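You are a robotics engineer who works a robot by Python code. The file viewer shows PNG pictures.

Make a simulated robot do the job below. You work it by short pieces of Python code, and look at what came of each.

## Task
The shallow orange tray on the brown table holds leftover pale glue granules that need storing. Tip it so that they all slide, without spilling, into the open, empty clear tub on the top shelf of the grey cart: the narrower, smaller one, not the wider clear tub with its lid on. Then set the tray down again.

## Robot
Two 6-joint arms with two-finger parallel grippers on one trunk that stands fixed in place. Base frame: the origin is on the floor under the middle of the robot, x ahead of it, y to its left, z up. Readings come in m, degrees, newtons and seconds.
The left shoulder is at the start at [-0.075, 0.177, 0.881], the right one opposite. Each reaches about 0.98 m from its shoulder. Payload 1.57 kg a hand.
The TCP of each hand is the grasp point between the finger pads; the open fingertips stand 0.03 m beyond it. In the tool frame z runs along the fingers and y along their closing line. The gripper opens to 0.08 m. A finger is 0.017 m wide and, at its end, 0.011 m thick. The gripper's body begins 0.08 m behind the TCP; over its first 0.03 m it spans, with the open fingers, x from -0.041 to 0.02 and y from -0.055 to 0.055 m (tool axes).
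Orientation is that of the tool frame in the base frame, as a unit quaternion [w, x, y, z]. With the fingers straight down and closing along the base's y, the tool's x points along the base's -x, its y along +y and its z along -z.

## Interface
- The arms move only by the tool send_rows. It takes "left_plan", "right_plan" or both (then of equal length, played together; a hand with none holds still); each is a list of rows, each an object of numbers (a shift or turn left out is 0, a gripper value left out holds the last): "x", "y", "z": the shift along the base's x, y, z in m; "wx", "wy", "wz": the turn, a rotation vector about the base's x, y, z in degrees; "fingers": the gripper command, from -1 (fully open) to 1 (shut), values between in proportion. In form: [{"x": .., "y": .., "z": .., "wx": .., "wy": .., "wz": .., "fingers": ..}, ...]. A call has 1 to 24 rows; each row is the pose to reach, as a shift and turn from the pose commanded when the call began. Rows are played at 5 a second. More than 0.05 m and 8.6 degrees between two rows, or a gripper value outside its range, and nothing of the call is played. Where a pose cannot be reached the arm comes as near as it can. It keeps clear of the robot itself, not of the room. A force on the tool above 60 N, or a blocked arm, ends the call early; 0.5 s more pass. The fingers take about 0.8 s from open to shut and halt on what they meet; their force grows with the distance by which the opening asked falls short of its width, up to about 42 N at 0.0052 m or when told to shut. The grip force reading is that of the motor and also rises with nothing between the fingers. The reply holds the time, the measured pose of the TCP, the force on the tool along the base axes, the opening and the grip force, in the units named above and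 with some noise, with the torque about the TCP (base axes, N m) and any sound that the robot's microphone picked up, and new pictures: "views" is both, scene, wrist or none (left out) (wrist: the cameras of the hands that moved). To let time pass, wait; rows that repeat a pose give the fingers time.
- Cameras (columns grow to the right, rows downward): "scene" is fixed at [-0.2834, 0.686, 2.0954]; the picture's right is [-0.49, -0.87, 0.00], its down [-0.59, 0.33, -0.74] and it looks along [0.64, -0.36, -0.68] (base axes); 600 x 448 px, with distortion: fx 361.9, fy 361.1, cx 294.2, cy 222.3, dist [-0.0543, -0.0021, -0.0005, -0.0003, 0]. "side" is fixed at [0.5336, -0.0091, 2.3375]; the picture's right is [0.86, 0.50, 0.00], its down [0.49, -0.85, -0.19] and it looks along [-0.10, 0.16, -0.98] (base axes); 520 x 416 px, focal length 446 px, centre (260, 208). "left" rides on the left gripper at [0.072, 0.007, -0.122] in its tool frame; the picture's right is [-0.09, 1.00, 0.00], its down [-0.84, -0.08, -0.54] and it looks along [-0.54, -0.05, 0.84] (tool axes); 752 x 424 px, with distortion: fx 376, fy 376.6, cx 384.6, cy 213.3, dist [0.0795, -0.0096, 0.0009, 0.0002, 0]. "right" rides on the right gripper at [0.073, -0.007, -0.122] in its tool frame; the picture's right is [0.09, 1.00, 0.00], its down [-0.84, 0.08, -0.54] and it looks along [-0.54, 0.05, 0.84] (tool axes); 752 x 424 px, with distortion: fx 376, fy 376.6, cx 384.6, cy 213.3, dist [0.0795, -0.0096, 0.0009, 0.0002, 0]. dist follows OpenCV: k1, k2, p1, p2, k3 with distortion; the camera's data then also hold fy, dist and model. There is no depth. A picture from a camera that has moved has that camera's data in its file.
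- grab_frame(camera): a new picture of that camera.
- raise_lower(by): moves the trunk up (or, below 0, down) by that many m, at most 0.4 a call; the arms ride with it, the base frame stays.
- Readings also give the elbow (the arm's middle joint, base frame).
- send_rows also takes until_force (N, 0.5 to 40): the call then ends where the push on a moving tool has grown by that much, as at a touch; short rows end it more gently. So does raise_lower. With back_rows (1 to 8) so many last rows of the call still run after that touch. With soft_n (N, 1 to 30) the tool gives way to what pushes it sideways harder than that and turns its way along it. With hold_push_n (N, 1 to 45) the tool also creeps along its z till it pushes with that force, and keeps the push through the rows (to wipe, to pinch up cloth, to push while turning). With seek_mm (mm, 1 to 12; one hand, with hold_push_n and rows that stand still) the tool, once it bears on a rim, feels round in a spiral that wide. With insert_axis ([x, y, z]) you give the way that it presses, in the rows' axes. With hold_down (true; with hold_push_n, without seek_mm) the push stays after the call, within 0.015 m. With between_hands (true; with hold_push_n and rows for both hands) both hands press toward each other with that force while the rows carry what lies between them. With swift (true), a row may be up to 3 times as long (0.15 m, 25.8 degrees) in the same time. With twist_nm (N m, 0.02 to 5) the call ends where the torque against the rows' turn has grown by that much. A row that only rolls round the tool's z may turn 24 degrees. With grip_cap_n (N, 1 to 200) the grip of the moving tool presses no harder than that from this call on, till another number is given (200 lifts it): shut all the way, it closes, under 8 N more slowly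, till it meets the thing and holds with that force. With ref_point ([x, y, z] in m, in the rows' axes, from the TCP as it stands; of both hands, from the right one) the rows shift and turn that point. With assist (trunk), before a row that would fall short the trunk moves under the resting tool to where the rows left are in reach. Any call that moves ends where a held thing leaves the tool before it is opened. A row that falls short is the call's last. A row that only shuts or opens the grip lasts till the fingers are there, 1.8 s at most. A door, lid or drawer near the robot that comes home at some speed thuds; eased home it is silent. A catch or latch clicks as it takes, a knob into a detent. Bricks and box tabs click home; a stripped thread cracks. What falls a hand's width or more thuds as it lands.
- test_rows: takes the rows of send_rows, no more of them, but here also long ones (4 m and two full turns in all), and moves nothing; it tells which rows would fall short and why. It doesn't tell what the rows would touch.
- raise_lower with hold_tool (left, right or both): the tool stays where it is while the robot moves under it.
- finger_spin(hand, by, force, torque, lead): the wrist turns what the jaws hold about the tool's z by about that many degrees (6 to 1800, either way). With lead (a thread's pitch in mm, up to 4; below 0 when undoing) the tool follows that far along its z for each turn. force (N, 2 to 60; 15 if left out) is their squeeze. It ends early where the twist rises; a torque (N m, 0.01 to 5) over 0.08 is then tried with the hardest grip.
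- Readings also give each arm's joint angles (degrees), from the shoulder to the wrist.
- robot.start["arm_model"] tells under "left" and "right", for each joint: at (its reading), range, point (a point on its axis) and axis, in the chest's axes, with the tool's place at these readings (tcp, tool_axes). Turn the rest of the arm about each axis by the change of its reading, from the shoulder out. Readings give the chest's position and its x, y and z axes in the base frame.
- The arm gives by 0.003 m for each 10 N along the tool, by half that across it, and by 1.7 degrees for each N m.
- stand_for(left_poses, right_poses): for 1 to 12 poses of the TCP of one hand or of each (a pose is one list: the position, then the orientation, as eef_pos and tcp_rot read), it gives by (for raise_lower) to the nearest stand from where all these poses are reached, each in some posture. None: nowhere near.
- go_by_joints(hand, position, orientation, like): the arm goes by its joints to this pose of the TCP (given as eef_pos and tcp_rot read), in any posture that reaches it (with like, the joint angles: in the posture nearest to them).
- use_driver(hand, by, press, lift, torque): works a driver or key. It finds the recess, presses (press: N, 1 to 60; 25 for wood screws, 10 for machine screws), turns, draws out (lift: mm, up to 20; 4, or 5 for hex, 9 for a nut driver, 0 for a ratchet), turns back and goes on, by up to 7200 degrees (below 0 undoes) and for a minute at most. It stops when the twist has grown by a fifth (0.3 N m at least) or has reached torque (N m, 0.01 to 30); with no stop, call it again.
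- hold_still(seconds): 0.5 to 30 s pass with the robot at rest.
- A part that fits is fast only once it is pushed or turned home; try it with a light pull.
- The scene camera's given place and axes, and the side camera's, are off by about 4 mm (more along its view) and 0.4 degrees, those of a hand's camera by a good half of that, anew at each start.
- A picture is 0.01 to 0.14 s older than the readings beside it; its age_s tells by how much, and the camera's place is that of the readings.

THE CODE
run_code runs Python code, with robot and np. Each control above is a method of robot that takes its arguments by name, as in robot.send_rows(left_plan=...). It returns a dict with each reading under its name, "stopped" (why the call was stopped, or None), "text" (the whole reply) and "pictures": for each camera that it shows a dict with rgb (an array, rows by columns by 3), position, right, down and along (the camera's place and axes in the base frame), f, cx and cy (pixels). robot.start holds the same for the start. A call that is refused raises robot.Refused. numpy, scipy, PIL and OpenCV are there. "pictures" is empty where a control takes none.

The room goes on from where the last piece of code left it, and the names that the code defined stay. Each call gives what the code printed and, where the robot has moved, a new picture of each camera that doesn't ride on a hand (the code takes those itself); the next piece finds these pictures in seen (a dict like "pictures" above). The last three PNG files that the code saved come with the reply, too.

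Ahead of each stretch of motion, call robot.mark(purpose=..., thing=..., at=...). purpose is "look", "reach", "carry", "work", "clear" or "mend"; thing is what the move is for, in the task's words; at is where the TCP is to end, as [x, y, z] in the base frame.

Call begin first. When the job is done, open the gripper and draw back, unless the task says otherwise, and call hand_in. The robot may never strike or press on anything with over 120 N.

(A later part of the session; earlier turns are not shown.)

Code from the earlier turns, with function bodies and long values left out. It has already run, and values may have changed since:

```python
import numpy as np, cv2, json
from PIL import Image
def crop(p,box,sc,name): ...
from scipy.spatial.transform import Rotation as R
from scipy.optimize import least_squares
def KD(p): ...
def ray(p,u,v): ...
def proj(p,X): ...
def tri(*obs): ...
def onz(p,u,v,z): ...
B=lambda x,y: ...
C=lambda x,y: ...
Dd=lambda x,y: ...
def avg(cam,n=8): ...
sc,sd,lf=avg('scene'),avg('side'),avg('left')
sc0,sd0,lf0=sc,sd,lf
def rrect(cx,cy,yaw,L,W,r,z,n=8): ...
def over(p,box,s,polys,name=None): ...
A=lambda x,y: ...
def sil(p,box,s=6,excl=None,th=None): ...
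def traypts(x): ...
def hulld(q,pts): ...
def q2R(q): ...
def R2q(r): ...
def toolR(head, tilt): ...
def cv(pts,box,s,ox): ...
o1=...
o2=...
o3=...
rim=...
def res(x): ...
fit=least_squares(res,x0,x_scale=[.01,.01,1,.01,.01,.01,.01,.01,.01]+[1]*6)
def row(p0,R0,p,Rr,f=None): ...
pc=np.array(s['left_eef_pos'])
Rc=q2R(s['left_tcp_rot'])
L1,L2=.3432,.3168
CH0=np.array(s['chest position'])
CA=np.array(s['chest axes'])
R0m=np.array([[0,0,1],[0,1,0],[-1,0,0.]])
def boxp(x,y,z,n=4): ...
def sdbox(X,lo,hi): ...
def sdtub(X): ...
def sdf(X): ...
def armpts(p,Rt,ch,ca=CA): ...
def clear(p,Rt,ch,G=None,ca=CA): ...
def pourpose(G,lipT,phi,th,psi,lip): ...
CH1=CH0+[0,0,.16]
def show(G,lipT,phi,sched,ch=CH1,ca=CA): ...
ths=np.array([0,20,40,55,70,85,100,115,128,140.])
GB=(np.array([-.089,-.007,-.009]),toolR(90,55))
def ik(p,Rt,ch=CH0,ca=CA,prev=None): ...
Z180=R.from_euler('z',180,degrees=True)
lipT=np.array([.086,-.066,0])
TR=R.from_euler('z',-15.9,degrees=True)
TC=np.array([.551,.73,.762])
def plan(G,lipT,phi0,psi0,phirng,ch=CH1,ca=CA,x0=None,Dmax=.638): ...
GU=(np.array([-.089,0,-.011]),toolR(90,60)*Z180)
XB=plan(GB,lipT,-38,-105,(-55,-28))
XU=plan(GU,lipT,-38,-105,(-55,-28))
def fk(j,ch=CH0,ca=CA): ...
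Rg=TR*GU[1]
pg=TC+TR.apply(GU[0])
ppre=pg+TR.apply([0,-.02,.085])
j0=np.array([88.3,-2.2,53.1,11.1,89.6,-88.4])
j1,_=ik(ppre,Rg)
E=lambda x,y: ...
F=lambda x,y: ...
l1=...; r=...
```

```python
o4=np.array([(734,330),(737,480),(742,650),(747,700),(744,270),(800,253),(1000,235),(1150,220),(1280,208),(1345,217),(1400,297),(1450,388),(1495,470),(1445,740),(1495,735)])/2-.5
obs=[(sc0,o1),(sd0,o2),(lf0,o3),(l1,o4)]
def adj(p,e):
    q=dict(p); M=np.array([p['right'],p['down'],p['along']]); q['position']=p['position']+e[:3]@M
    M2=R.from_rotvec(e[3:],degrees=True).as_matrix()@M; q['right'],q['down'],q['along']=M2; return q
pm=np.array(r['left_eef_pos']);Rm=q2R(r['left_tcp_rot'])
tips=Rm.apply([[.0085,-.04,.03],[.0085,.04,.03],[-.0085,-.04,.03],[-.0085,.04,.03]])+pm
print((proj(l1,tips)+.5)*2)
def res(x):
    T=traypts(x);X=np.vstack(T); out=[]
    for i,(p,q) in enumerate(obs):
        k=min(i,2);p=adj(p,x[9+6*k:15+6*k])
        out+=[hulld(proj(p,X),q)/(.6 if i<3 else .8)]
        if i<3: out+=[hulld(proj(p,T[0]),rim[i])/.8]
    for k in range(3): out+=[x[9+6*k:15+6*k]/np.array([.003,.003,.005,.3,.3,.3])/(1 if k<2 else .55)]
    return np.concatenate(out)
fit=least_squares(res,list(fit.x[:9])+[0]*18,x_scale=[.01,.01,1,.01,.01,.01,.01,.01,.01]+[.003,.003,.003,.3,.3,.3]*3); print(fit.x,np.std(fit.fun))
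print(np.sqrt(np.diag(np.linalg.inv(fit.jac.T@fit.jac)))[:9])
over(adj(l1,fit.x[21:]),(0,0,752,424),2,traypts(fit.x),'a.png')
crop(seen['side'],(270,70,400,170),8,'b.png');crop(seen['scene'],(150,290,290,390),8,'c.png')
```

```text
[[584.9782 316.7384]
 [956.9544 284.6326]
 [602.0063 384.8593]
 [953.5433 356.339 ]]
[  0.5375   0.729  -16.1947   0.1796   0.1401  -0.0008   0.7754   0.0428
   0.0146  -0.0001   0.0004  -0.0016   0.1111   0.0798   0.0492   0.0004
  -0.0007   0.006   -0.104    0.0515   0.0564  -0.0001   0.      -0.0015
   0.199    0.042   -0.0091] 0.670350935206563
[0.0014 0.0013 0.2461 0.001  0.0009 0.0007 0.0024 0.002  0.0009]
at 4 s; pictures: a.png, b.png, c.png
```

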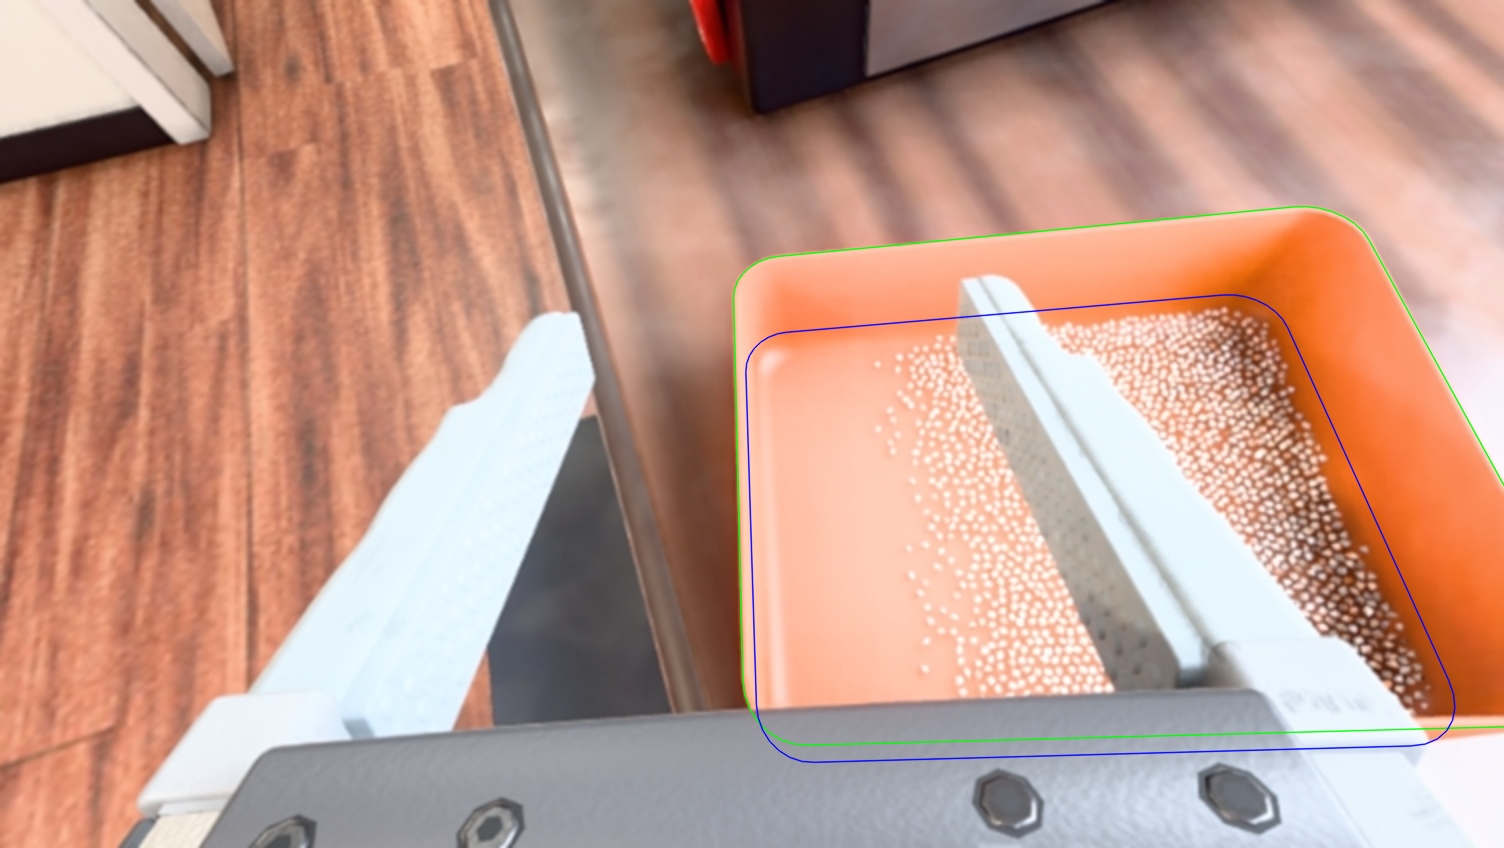

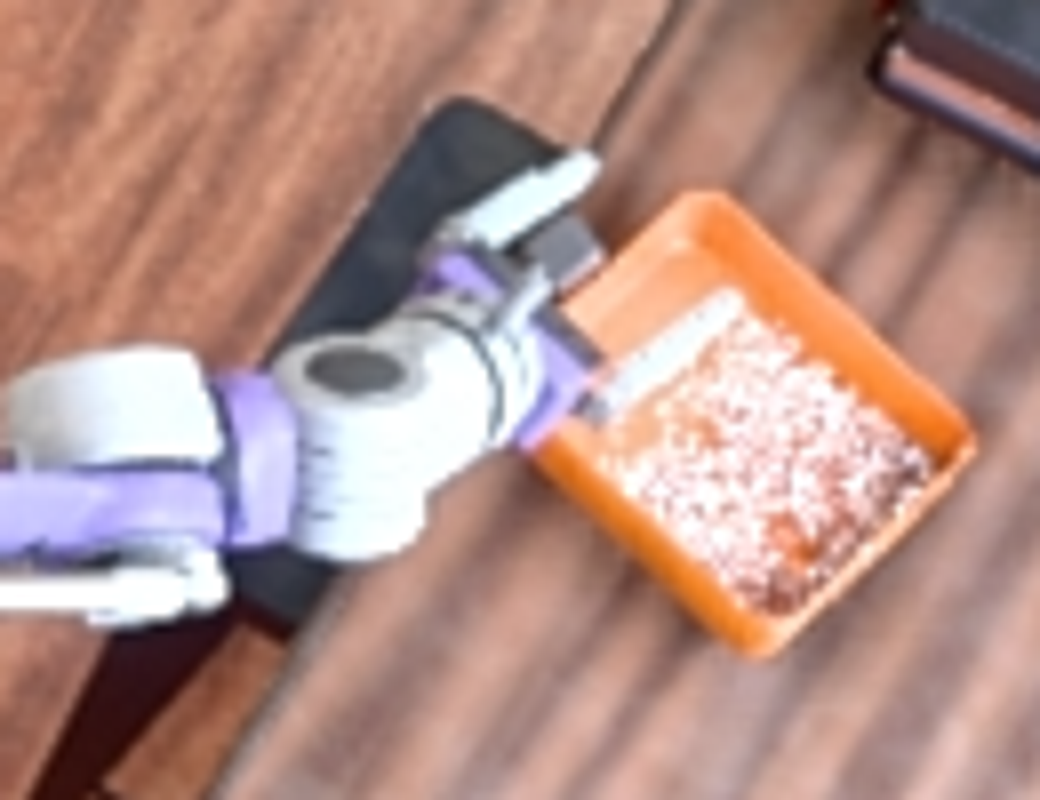

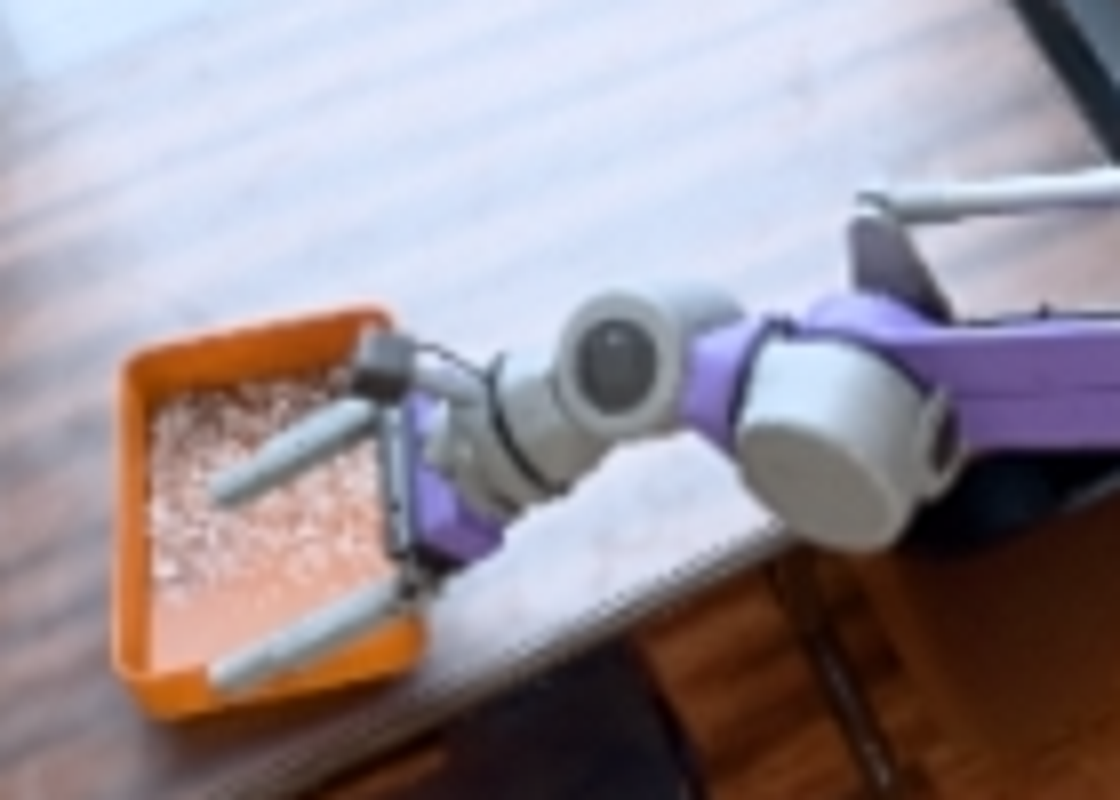

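```python
for u,v in [(958,354),(1035,520),(1113,688),(961,281),(1070,480),(1175,660)]:
    o=Rm.inv().apply(l1['position']-pm);d=Rm.inv().apply(ray(l1,u/2-.5,v/2-.5)); print(o+d*(.041-o[1])/d[1])
TC=np.array([.5375,.729,.7754]);TR=R.from_euler('z',-16.2,degrees=True)
GU=(np.array([-.0887,-.004,-.010]),toolR(90,60)*Z180)
pg=TC+TR.apply(GU[0]); Rg2=TR*GU[1]
from scipy.spatial.transform import Slerp
cmd=[ppre.copy(),Rg]
def slerp(a,b,t): return R.from_rotvec((b*a.inv()).as_rotvec()*t)*a
def brief(r):
    print('stopped',r['stopped']); print('\n'.join(l for l in r['text'].split('\n') if not l.startswith('right_')))
def go(poses,fs=None,**kw):
    rows=[row(cmd[0],cmd[1],p,Rr,None if fs is None else fs[i]) for i,(p,Rr) in enumerate(poses)]
    r=robot.send_rows(left_plan=rows,**kw)
    if r['stopped'] is None: cmd[:]=[np.array(poses[-1][0]),poses[-1][1]]
    else: cmd[:]=[np.array(r['left_eef_pos']),q2R(r['left_tcp_rot'])]
    return r
robot.mark(purpose='reach',thing='shallow orange tray',at=[float(v) for v in pg])
txy=[.3,.65,.9,1,1,1];tz=[.12,.36,.62,.82,.95,1]
poses=[(ppre+(pg-ppre)*[a,a,b],slerp(Rg,Rg2,a)) for a,b in zip(txy,tz)]
r=go(poses,[-.5,0,.3,.4,.4,.4]); brief(r); Rg=Rg2
l2=avg('left',4); over(l2,(0,0,752,424),2,traypts(fit.x),'a.png');
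```

```text
[-0.0081  0.041   0.0302]
[-0.0075  0.041  -0.0279]
[-0.0076  0.041  -0.0592]
[0.0089 0.041  0.0309]
[ 0.0085  0.041  -0.0387]
[ 0.0089  0.041  -0.0689]
stopped None
time_s: 5.9
left_eef_pos: [0.4507, 0.7497, 0.7659]
left_tcp_rot: [-0.301, 0.691, 0.521, 0.4]
left_force: [0.6, 0.0, -0.1]
left_wrist_torque: [0.03, -0.02, 0.01]
left_opening: 0.0238
left_grasp_force: 0.0
left_joint angles: [40.0, 43.4, 0.0, 120.9, 136.4, -38.0, 62.4]
left_elbow: [0.1516, 0.3284, 1.0919]
left joints allow a turn about the tool's z of: [230.0, -110.0]
trunk travel left (down, up): [-0.162, 0.165]
chest position: [-0.1044, 0.0008, 0.8882]
chest axes: [[0.981, 0.0, -0.1938], [0.0, 1.0, 0.0], [0.1938, 0.0, 0.981]]
at 6 s; pictures: scene, side, a.png
```

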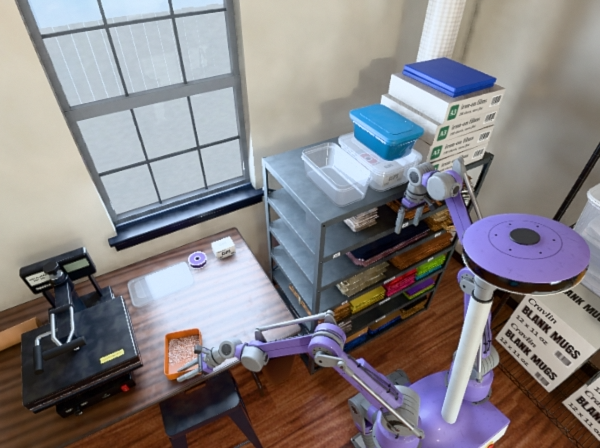

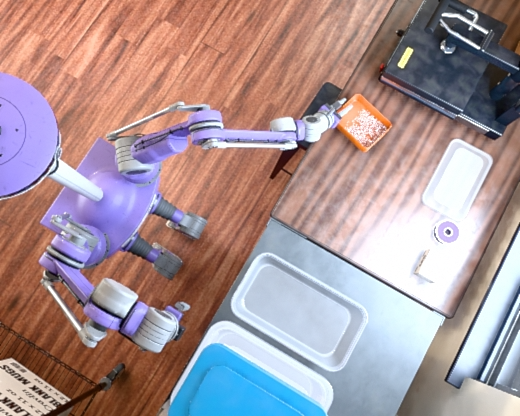

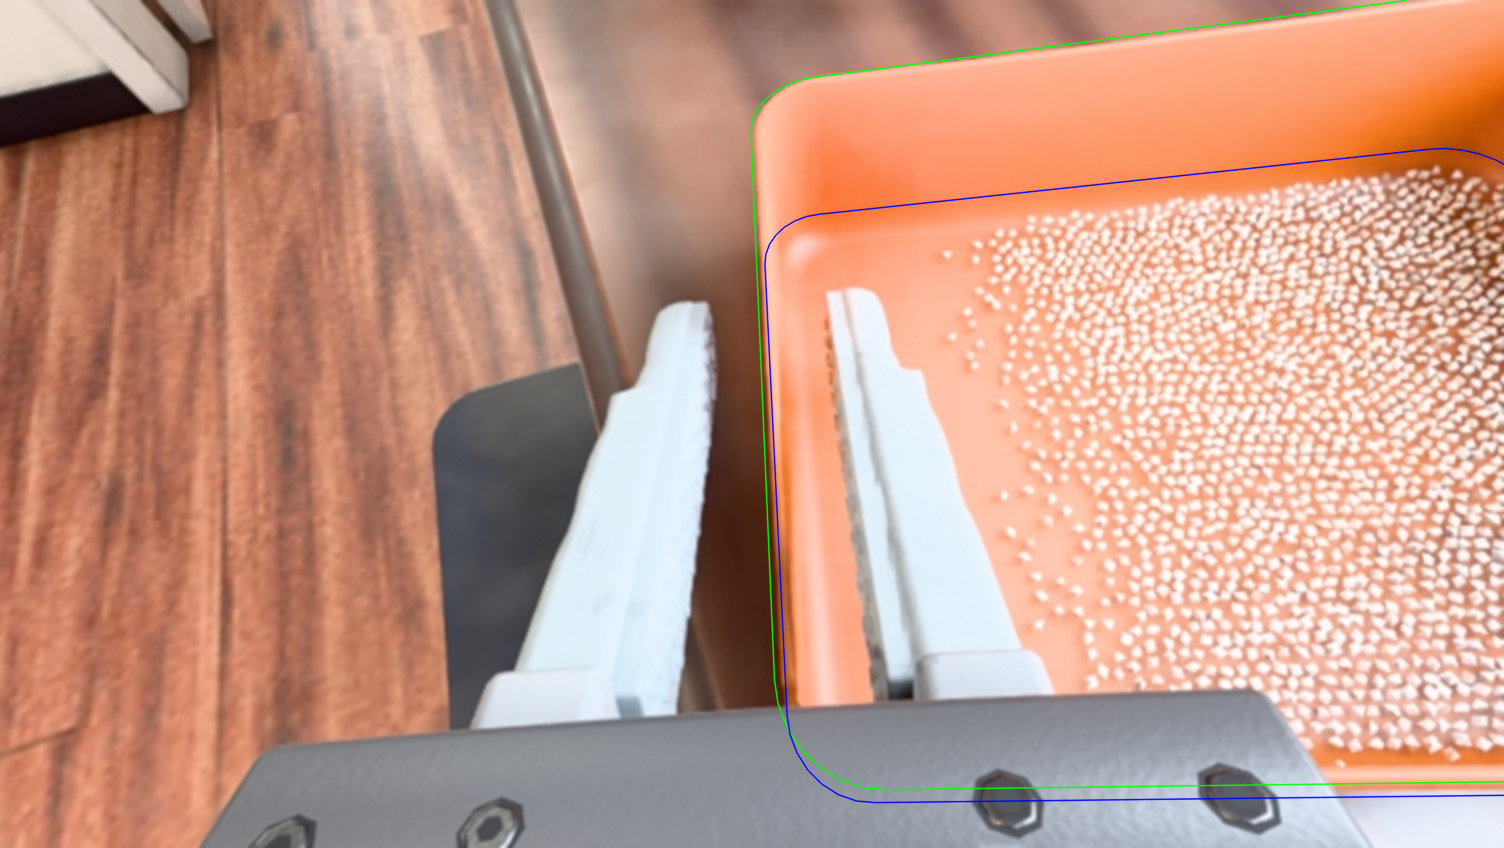

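```python
r=go([(pg,Rg)],[1]); brief(r)
l3=avg('left',3); over(l3,(0,0,752,424),2,traypts(fit.x),'a.png');
```

```text
stopped None
time_s: 6.7
left_eef_pos: [0.4508, 0.7495, 0.7659]
left_tcp_rot: [-0.301, 0.691, 0.521, 0.4]
left_force: [0.6, 0.3, -0.8]
left_mean force: [0.27, 0.08, -0.01]
left_wrist_torque: [-0.01, -0.01, 0.02]
left_opening: 0.0025
left_grasp_force: 42.2
left_joint angles: [40.0, 43.4, 0.0, 120.9, 136.4, -38.0, 62.4]
left_elbow: [0.1516, 0.3284, 1.0919]
left joints allow a turn about the tool's z of: [230.0, -110.0]
trunk travel left (down, up): [-0.162, 0.165]
chest position: [-0.1044, 0.0008, 0.8882]
chest axes: [[0.981, 0.0, -0.1938], [0.0, 1.0, 0.0], [0.1938, 0.0, 0.981]]
at 7 s; pictures: scene, side, a.png
```

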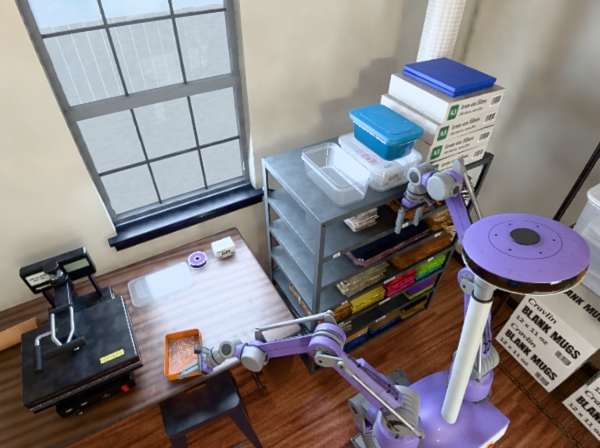

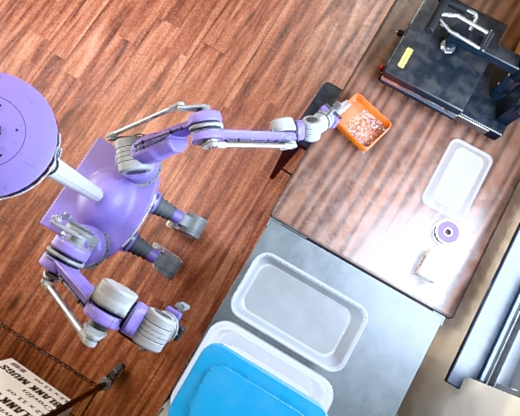

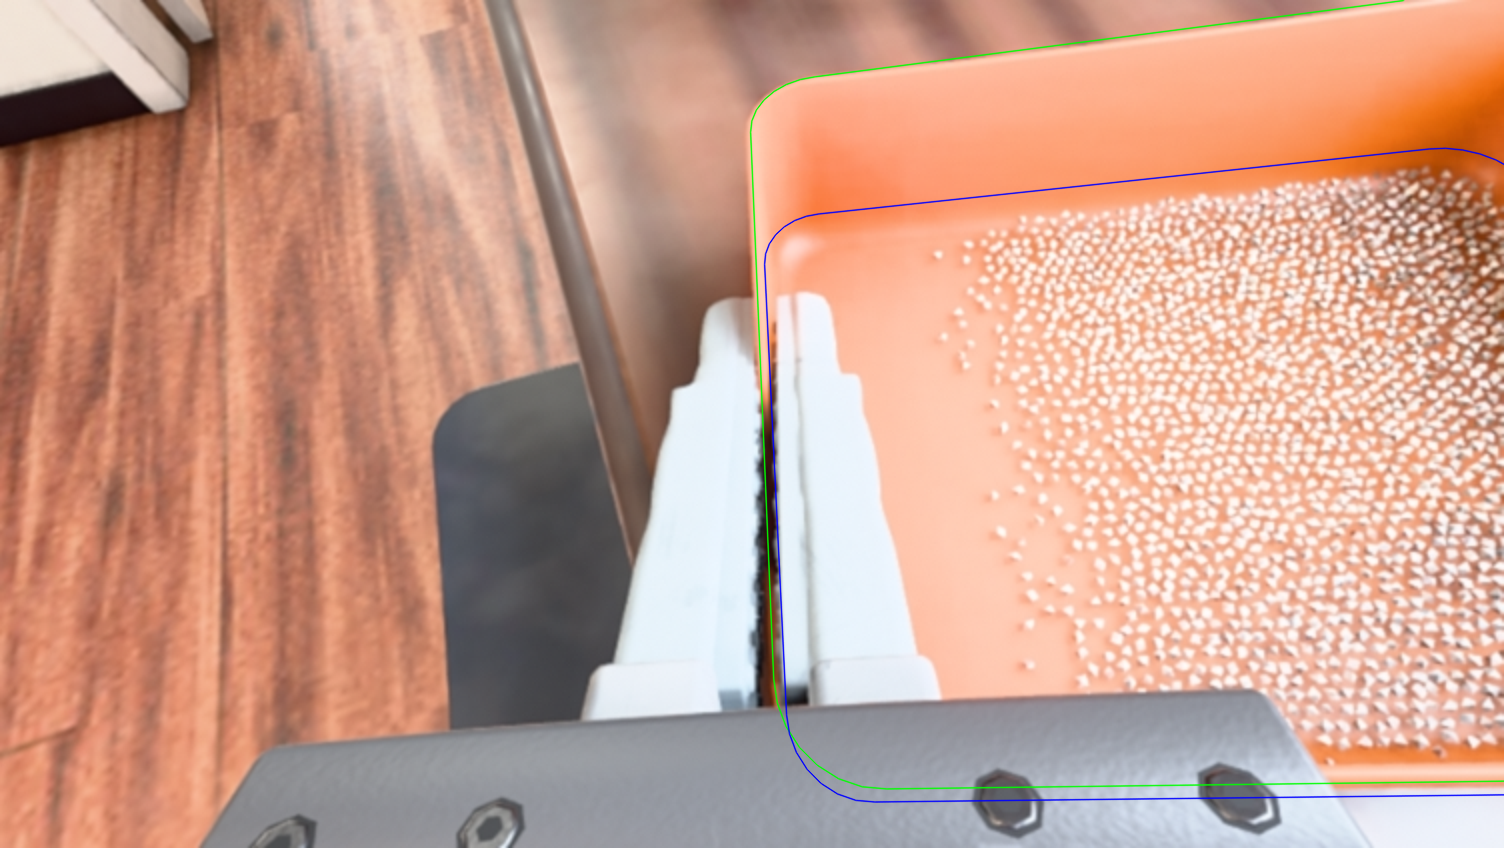

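```python
robot.mark(purpose='carry',thing='shallow orange tray',at=[float(v) for v in pg+[0,0,.163]])
r=robot.raise_lower(by=0.163); print(r['stopped'],r['text'])
def trayW(p,Rt,G=None):
    G=G or GU
    return [Rt.apply(G[1].inv().apply(rrect(0,0,0,.18,.14,.015,z)-G[0]))+p for z in (0,-.044)]
def meas(r): return np.array(r['left_eef_pos']),q2R(r['left_tcp_rot'])
l4=avg('left',3); over(l4,(0,0,752,424),2,trayW(*meas(r)),'a.png');
```

```text
None time_s: 9.2
left_eef_pos: [0.4486, 0.75, 0.9253]
left_tcp_rot: [-0.3, 0.693, 0.52, 0.399]
left_force: [-0.9, 0.1, 0.1]
left_wrist_torque: [-0.01, 0.07, 0.0]
left_opening: 0.0025
left_grasp_force: 42.0
left_joint angles: [43.1, 45.2, 0.0, 134.0, 139.0, -39.9, 52.8]
left_elbow: [0.1734, 0.3412, 1.2735]
right_eef_pos: [0.3765, -0.1751, 1.3441]
right_tcp_rot: [0.001, 0.001, 1.0, 0.0]
right_force: [-0.1, -1.4, 0.5]
right_wrist_torque: [0.0, -0.07, -0.01]
right_opening: 0.08
right_grasp_force: 0.0
right_joint angles: [0.0, 2.9, 0.0, 50.4, 0.0, 85.9, 0.0]
right_elbow: [0.0234, -0.1779, 1.3845]
trunk travel left (down, up): [-0.325, 0.002]
chest position: [-0.0522, 0.0006, 1.0479]
chest axes: [[0.9975, 0.0, -0.0705], [0.0, 1.0, -0.0002], [0.0705, 0.0002, 0.9975]]
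at 9 s; pictures: scene, side, a.png
```

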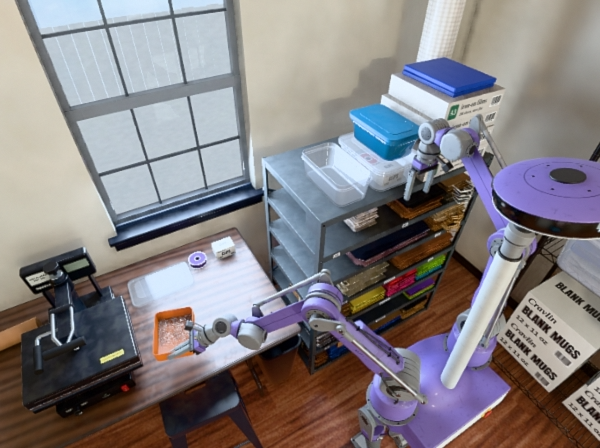

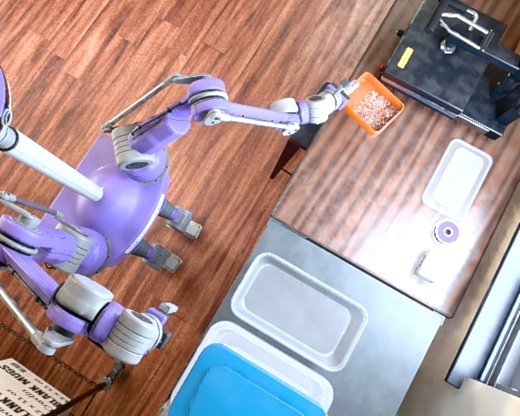

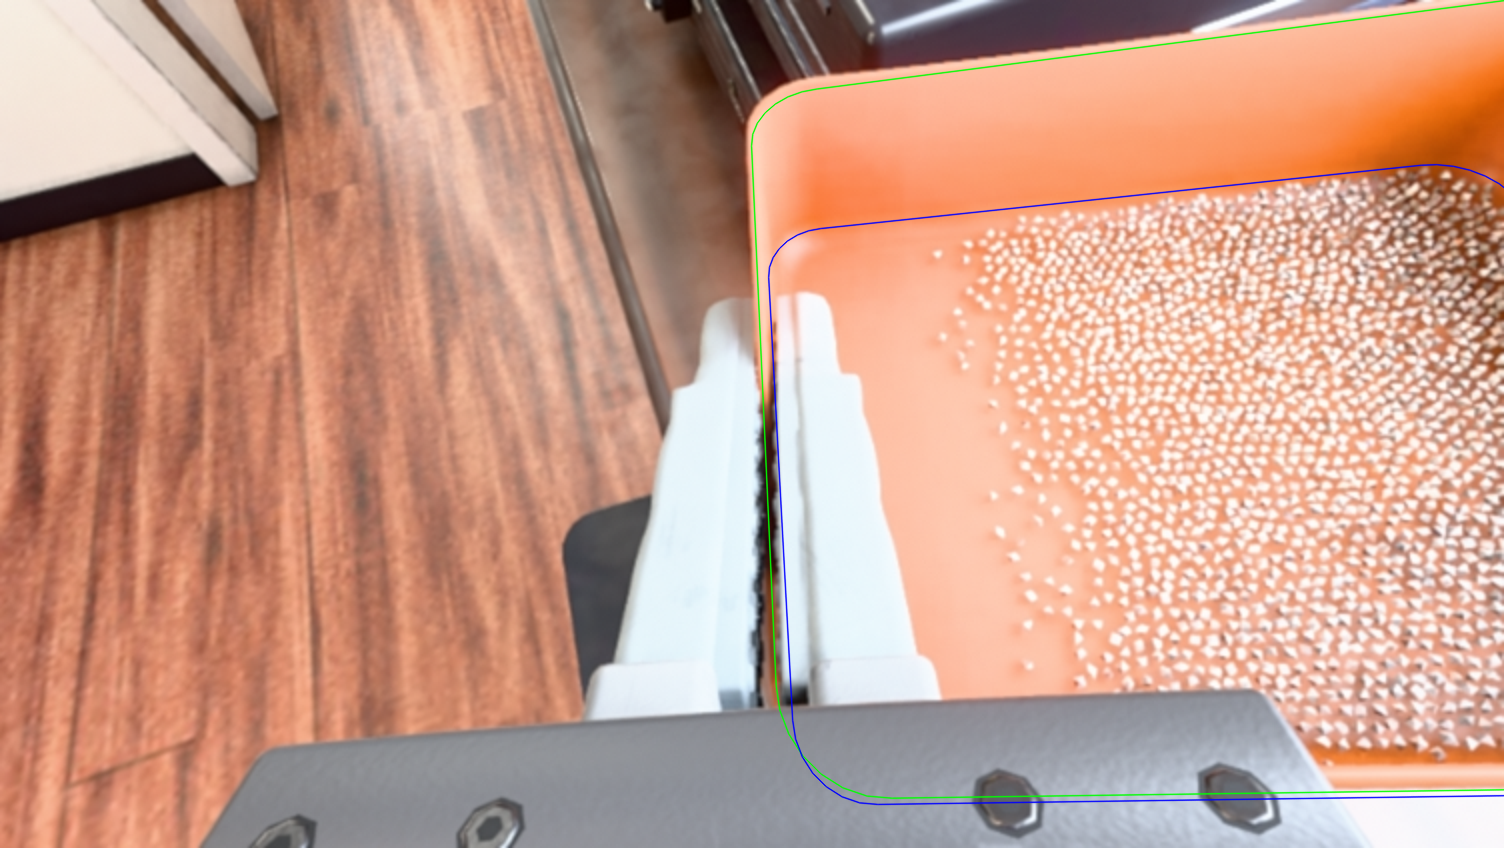

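```python
g=robot.grab_frame(camera='left'); print(g['text'][:900])
CH1=np.array(g.get('chest position',r['chest position']));CA1=np.array(g.get('chest axes',r['chest axes']))
scA,sdA=adj(sc0,fit.x[9:15]),adj(sd0,fit.x[15:21])
tb=[rrect(.622,.001,-0.3,.266,.15,.028,1.366),rrect(.622,0.001,-.3,.235,.118,.025,1.266)]
ims=[over(scA,(280,125,400,220),7,tb),over(sdA,(220,245,380,378),5,tb)]; Image.fromarray(np.hstack(ims)).save('a.png')
XU=plan(GU,lipT,-38,-105,(-55,-28),ch=CH1,ca=CA1,x0=XU,Dmax=.63)
```

```text
taken
cost 6.042229452167366
0.0 [ -39. -108.] [0.579 0.007 1.429] wr [0.398 0.125 1.529] [ -8.   3.  58. 137. -37.  51.] 0.587 [0.065 0.174 0.018]
20.0 [ -38. -115.] [0.586 0.011 1.414] wr [0.406 0.117 1.528] [ -9.   5.  58. 116. -31.  52.] 0.592 [0.08  0.167 0.018]
40.0 [ -37. -121.] [0.594 0.011 1.403] wr [0.407 0.105 1.519] [-10.   5.  60.  87. -25.  63.] 0.586 [0.089 0.156 0.018]
55.0 [ -36. -126.] [0.599 0.012 1.394] wr [0.405 0.097 1.504] [-11.   3.  63.  60. -24.  77.] 0.573 [0.088 0.144 0.017]
70.0 [ -36. -131.] [0.602 0.011 1.382] wr [0.399 0.091 1.479] [-12.   1.  68.  32. -26.  92.] 0.55 [0.077 0.13  0.017]
85.0 [ -36. -133.] [0.603 0.012 1.373] wr [0.388 0.084 1.447] [-14.  -2.  74.  13. -33.  98.] 0.519 [0.061 0.119 0.018]
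100.0 [ -37. -133.] [0.602 0.013 1.368] wr [0.376 0.076 1.411] [-15.  -5.  81.   2. -41.  97.] 0.485 [0.051 0.114 0.023]
115.0 [ -40. -132.] [0.599 0.013 1.367] wr [0.367 0.07  1.372] [-16.  -6.  88.  -8. -50.  93.] 0.451 [0.042 0.115 0.03 ]
128.0 [ -42. -130.] [0.593 0.015 1.368] wr [0.363 0.07  1.34 ] [-16.  -6.  94. -17. -57.  90.] 0.425 [0.032 0.104 0.023]
140.0 [ -45. -127.] [0.586 0.019 1.37 ] wr [0.362 0.078 1.314] [-15.  -6.  98. -25. -63.  87.] 0.405 [0.032 0.095 0.017]
at 9 s; pictures: a.png
```

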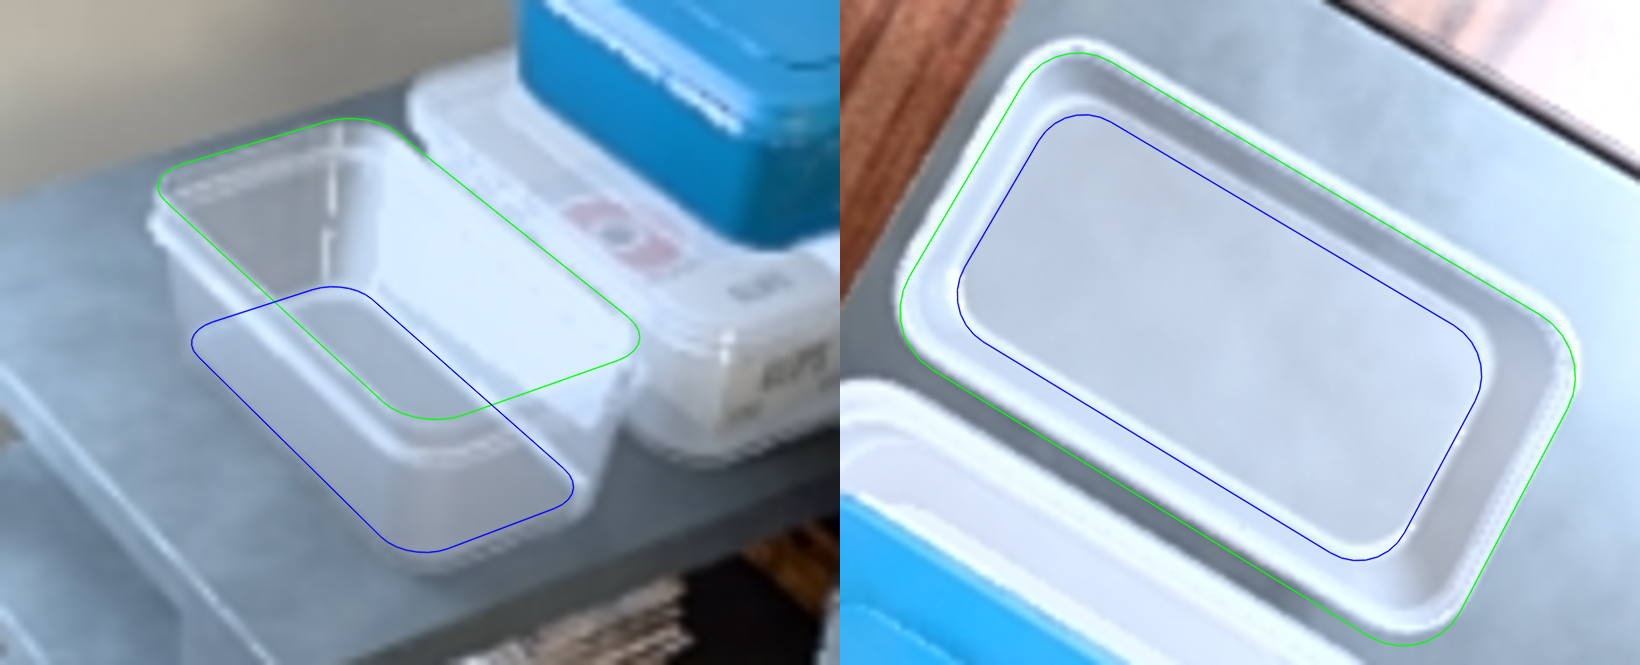

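```python
from scipy.interpolate import CubicSpline
SP=CubicSpline(ths,XU)
dl=np.zeros(3)
def PP(th):
    x=SP(th); return pourpose(GU,lipT,x[0]*100,th,x[1]*100,x[2:]+dl)
def prof(n,a,b=None):
    b=a if b is None else b
    k=np.arange(n)+.5; v=np.minimum(1,np.minimum(k/max(a,1e-6),(n-k)/max(b,1e-6))); return np.cumsum(v)/v.sum()
def bez(Pts,fr):
    from math import comb
    t=np.linspace(0,1,400)[:,None];n=len(Pts)-1
    Cv=sum(comb(n,i)*t**i*(1-t)**(n-i)*np.array(Pts[i]) for i in range(n+1))
    Ls=np.r_[0,np.cumsum(np.linalg.norm(np.diff(Cv,axis=0),axis=1))]
    return np.array([np.interp(fr*Ls[-1],Ls,Cv[:,k]) for k in range(3)]).T,Ls[-1]
cmd=[np.array(r['left_eef_pos']),Rg]
pe,Re=PP(0); pe=pe+[0,0,.012]
fr=prof(24,4)
pts,Lh=bez([cmd[0],cmd[0]+[0,-.12,.25],pe+[0,.36,.0],pe],fr); print(Lh,pe)
carry=[(p,slerp(Rg,Re,t)) for p,t in zip(pts,fr)]
for p,Rt in carry:
    j,D=ik(p,Rt,CH1,CA1); print(p,np.round(j),round(D,3),np.round(clear(p,Rt,CH1,GU,CA1),3))
print(robot.test_rows(left_plan=[row(*cmd,*x) for x in carry])['text'])
print(robot.test_rows(left_plan=[row(*cmd,*x) for x in carry[2::3]+[PP(t) for t in range(10,141,10)]])['text'])
```

```text
0.824899401065874 [0.5765 0.1921 1.4309]
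[0.4486 0.7478 0.9299] [ 43.  45. 134. 139. -39.  53.] 0.469 [0.187 0.272 0.175]
[0.4488 0.7411 0.9439] [ 43.  42. 133. 140. -39.  52.] 0.464 [0.201 0.271 0.189]
[0.4498 0.7302 0.9672] [ 43.  38. 131. 141. -38.  50.] 0.455 [0.224 0.269 0.212]
[0.4522 0.7151 0.9999] [ 42.  33. 128. 143. -37.  48.] 0.447 [0.257 0.266 0.245]
[0.4563 0.6978 1.0371] [ 41.  28. 123. 145. -35.  45.] 0.443 [0.294 0.262 0.282]
[0.4619 0.6804 1.0741] [ 41.  23. 118. 147. -34.  42.] 0.443 [0.284 0.257 0.319]
[0.4687 0.6624 1.1106] [ 40.  18. 113. 149. -33.  40.] 0.448 [0.271 0.25  0.356]
[0.4766 0.6437 1.1465] [ 39.  15. 107. 151. -32.  38.] 0.456 [0.257 0.243 0.332]
[0.4854 0.6239 1.1816] [ 37.  11. 101. 152. -32.  35.] 0.467 [0.243 0.235 0.307]
[0.4949 0.6026 1.2156] [ 36.   9.  96. 154. -31.  34.] 0.48 [0.232 0.229 0.282]
[0.5048 0.5796 1.2484] [ 34.   7.  90. 155. -31.  32.] 0.495 [0.223 0.226 0.254]
[0.5151 0.5546 1.2795] [ 32.   6.  85. 155. -30.  31.] 0.511 [0.216 0.224 0.225]
[0.5254 0.5272 1.3085] [ 29.   5.  79. 155. -30.  31.] 0.526 [0.212 0.223 0.194]
[0.5353 0.4973 1.3352] [ 27.   4.  74. 155. -30.  32.] 0.541 [0.208 0.223 0.164]
[0.5447 0.4649 1.3589] [ 23.   4.  70. 154. -30.  33.] 0.555 [0.206 0.224 0.137]
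[0.5531 0.4301 1.3793] [ 20.   4.  66. 152. -31.  34.] 0.567 [0.2   0.226 0.116]
[0.5604 0.3932 1.3962] [ 16.   4.  62. 150. -31.  37.] 0.577 [0.188 0.228 0.105]
[0.5664 0.3547 1.4095] [ 11.   4.  60. 147. -32.  39.] 0.585 [0.175 0.22  0.093]
[0.5709 0.3149 1.4194] [  7.   4.  57. 145. -33.  42.] 0.59 [0.152 0.209 0.054]
[0.5741 0.2743 1.426 ] [  2.   4.  56. 142. -34.  45.] 0.594 [0.124 0.199 0.027]
[0.5757 0.2384 1.4295] [ -2.   5.  55. 140. -36.  48.] 0.596 [0.099 0.191 0.028]
[0.5763 0.2127 1.4307] [ -5.   5.  55. 138. -36.  50.] 0.597 [0.084 0.186 0.03 ]
[0.5764 0.1972 1.4309] [ -7.   5.  55. 137. -37.  51.] 0.597 [0.077 0.184 0.03 ]
[0.5765 0.1921 1.4309] [ -8.   5.  55. 137. -37.  51.] 0.597 [0.075 0.183 0.03 ]
every row is in reach
every row is in reach
at 9 s; pictures: scene, side
```

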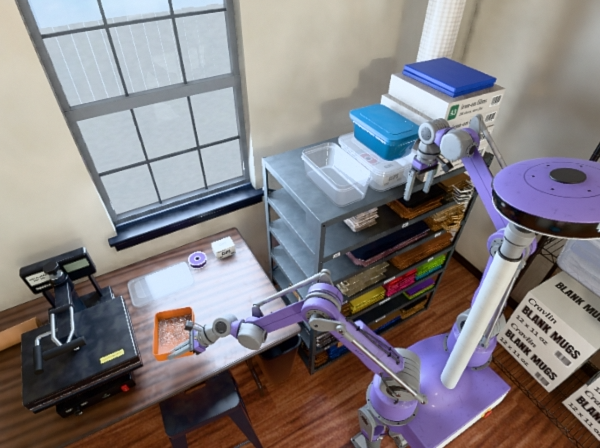

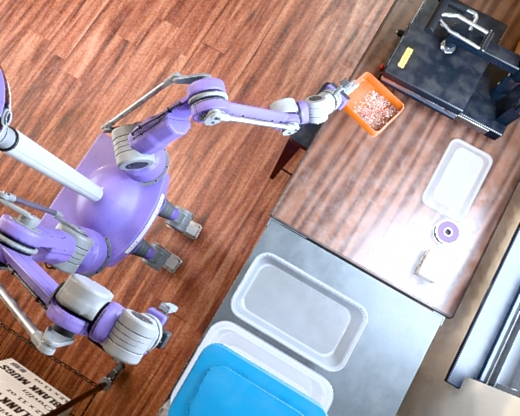

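```python
pts,Lh=bez([cmd[0],cmd[0]+[0,-.12,.25],pe+[0,.36,.04],pe],fr)
carry=[(p,slerp(Rg,Re,t**1.5)) for p,t in zip(pts,fr)]
print(max(ik(p,Rt,CH1,CA1)[0][3] for p,Rt in carry))
tt=robot.test_rows(left_plan=[row(*cmd,*x) for x in carry])['text']; print(tt)
assert 'every row' in tt
robot.mark(purpose='carry',thing='shallow orange tray',at=[float(v) for v in pe])
r=go(carry); brief(r); print(pe,(meas(r)[1]*Re.inv()).as_rotvec(degrees=True))
def look(r):
    global sc,sd,lf
    sc,sd,lf=avg('scene',4),avg('side',4),avg('left',2); T=trayW(*meas(r))
    over(lf,(0,0,752,424),2,T+tb,'a.png');over(adj(sc,fit.x[9:15]),(230,80,450,250),5,T[:1],'b.png');over(adj(sd,fit.x[15:21]),(130,150,410,400),4,T[:1],'c.png')
tb=[rrect(.619,.003,-0.3,.266,.15,.028,1.363),rrect(.619,0.003,-.3,.235,.118,.025,1.266)]
look(r)
```

```text
142.85267420905643
every row is in reach
stopped None
time_s: 14.4
left_eef_pos: [0.5789, 0.1912, 1.4343]
left_tcp_rot: [-0.091, 0.851, 0.156, 0.493]
left_force: [-1.0, -0.7, 0.3]
left_wrist_torque: [0.1, 0.02, -0.02]
left_opening: 0.0025
left_grasp_force: 42.2
left_joint angles: [-7.7, 5.0, 0.0, 54.2, 136.5, -37.2, 51.6]
left_elbow: [0.0338, 0.1731, 1.3848]
left joints allow a turn about the tool's z of: [220.0, -120.0]
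trunk travel left (down, up): [-0.325, 0.002]
chest position: [-0.0515, 0.0008, 1.0476]
chest axes: [[0.9974, 0.0, -0.0722], [0.0, 1.0, 0.0], [0.0722, 0.0, 0.9974]]
[0.5765 0.1921 1.4309] [ 0.1207 -0.1471  0.3331]
at 14 s; pictures: scene, side, a.png, b.png, c.png
```

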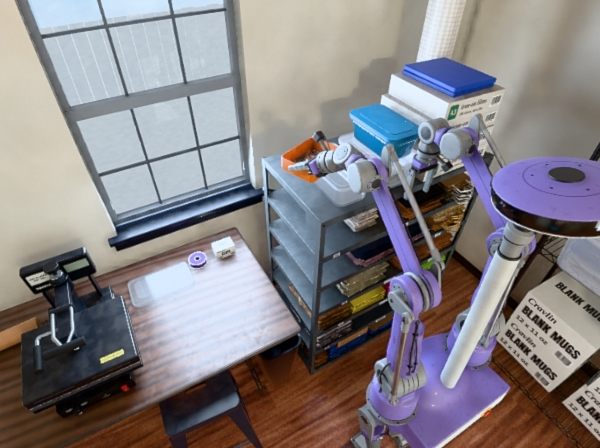

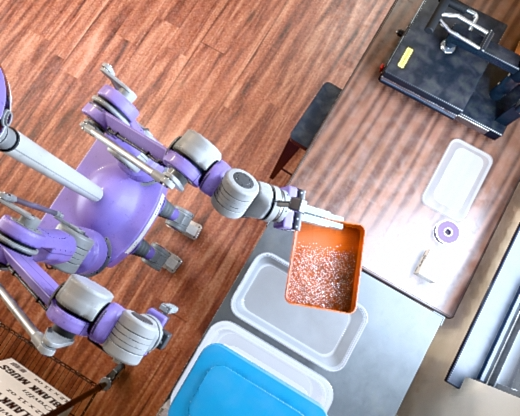

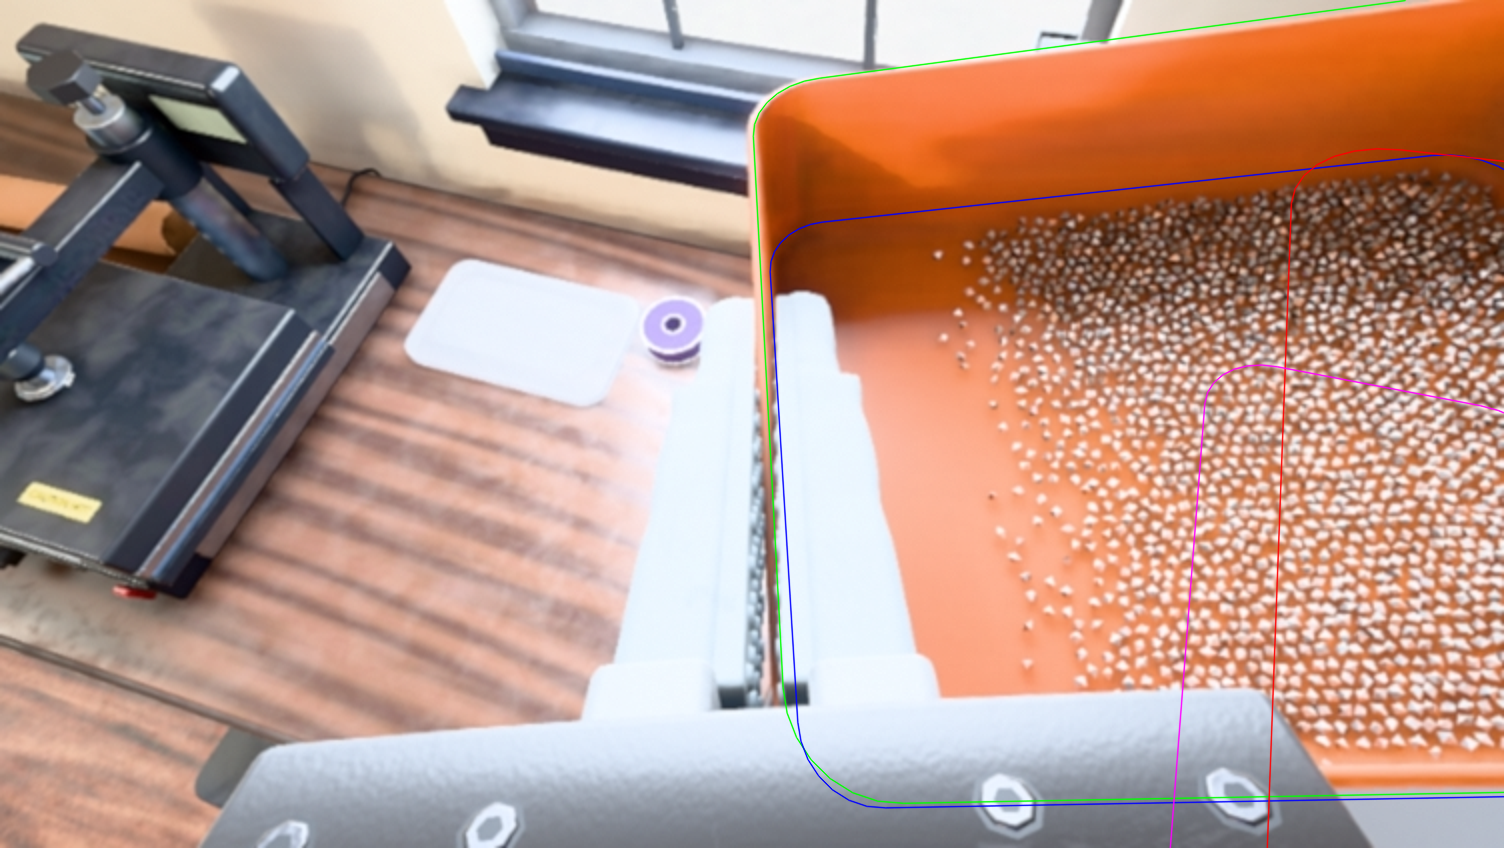

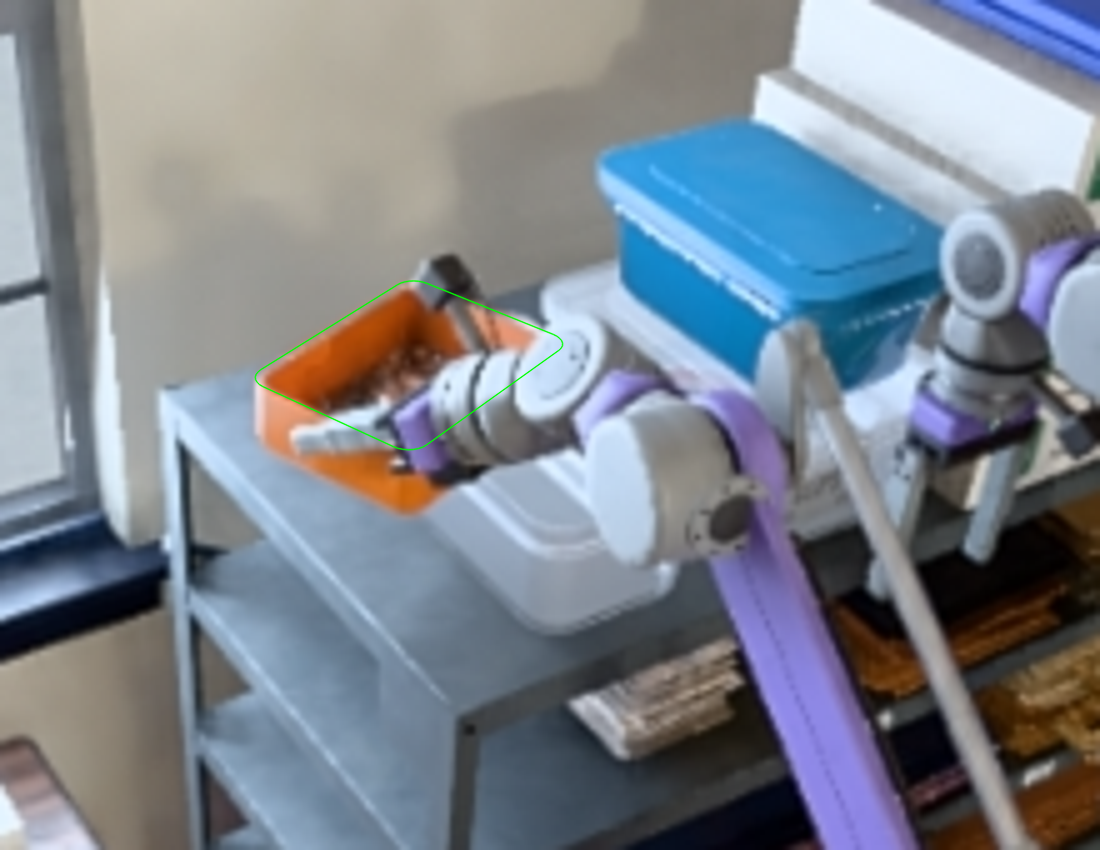

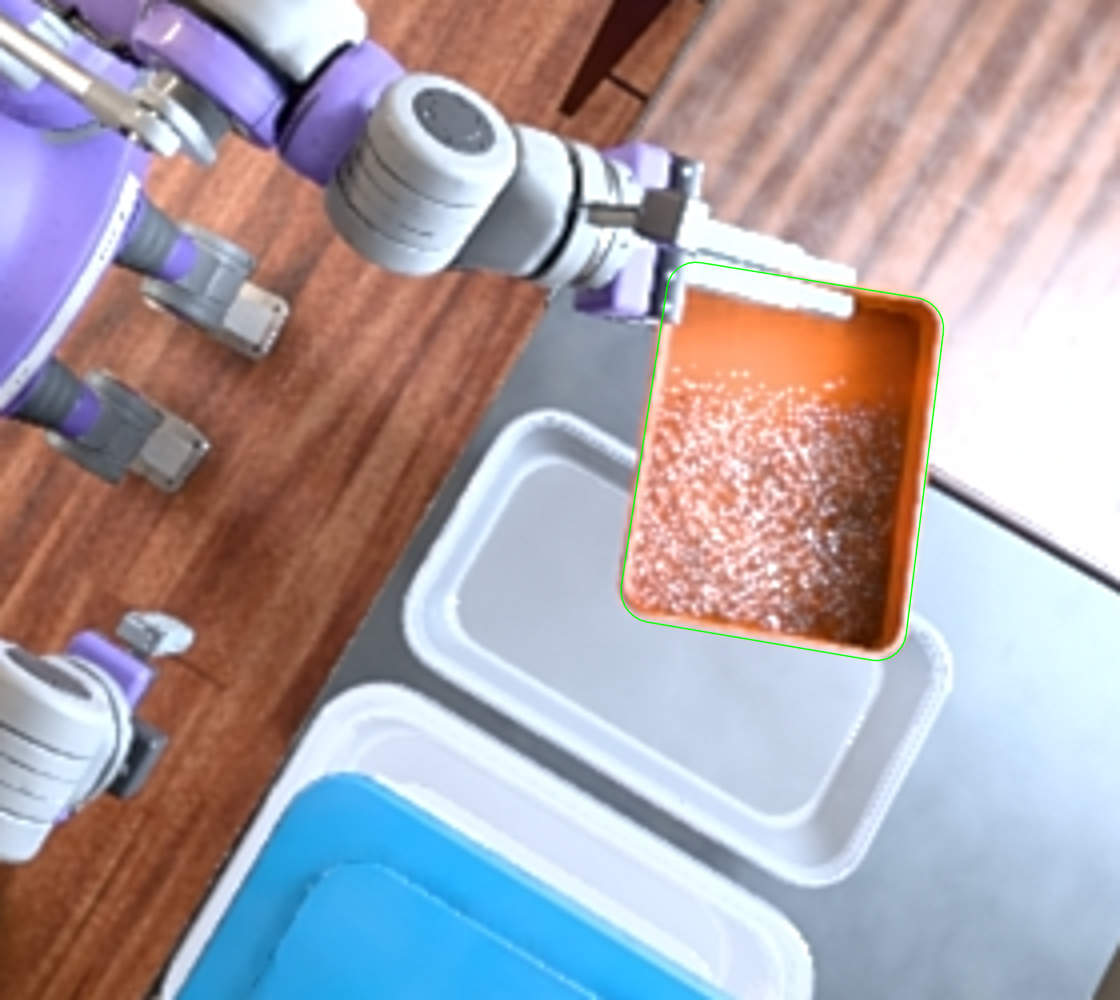

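```python
cmd[0]=cmd[0]+[.0025,-.0003,.003]
off=cmd[0]-PP(0)[0]
fr=prof(22,3)
seq=[(PP(62*t)[0]+off*max(0,1-t*1.5),PP(62*t)[1]) for t in fr]
robot.mark(purpose='work',thing='pale glue granules into the open clear tub',at=[float(v) for v in PP(134)[0]])
r=go(seq); brief(r); print(seq[-1][0]); look(r)
```

```text
stopped None
time_s: 19.2
left_eef_pos: [0.6164, 0.1156, 1.5411]
left_tcp_rot: [-0.348, 0.586, -0.221, 0.698]
left_force: [-0.2, 0.0, -0.3]
left_wrist_torque: [0.05, 0.02, -0.03]
left_opening: 0.0023
left_grasp_force: 42.1
left_joint angles: [-11.8, 1.9, 0.0, 64.8, 45.8, -24.1, 84.8]
left_elbow: [0.0143, 0.1763, 1.3886]
left joints allow a turn about the tool's z of: [260.0, -80.0]
trunk travel left (down, up): [-0.325, 0.002]
chest position: [-0.0513, 0.0008, 1.0476]
chest axes: [[0.9974, 0.0, -0.0723], [0.0, 1.0, 0.0], [0.0723, 0.0, 0.9974]]
[0.6164 0.1164 1.5408]
code4:18: RuntimeWarning: invalid value encountered in cast
  cv2.polylines(im,[np.round(q*16).astype(np.int32)],True,cols[i%6],1,cv2.LINE_AA,4)
at 20 s; pictures: scene, side, a.png, b.png, c.png
```

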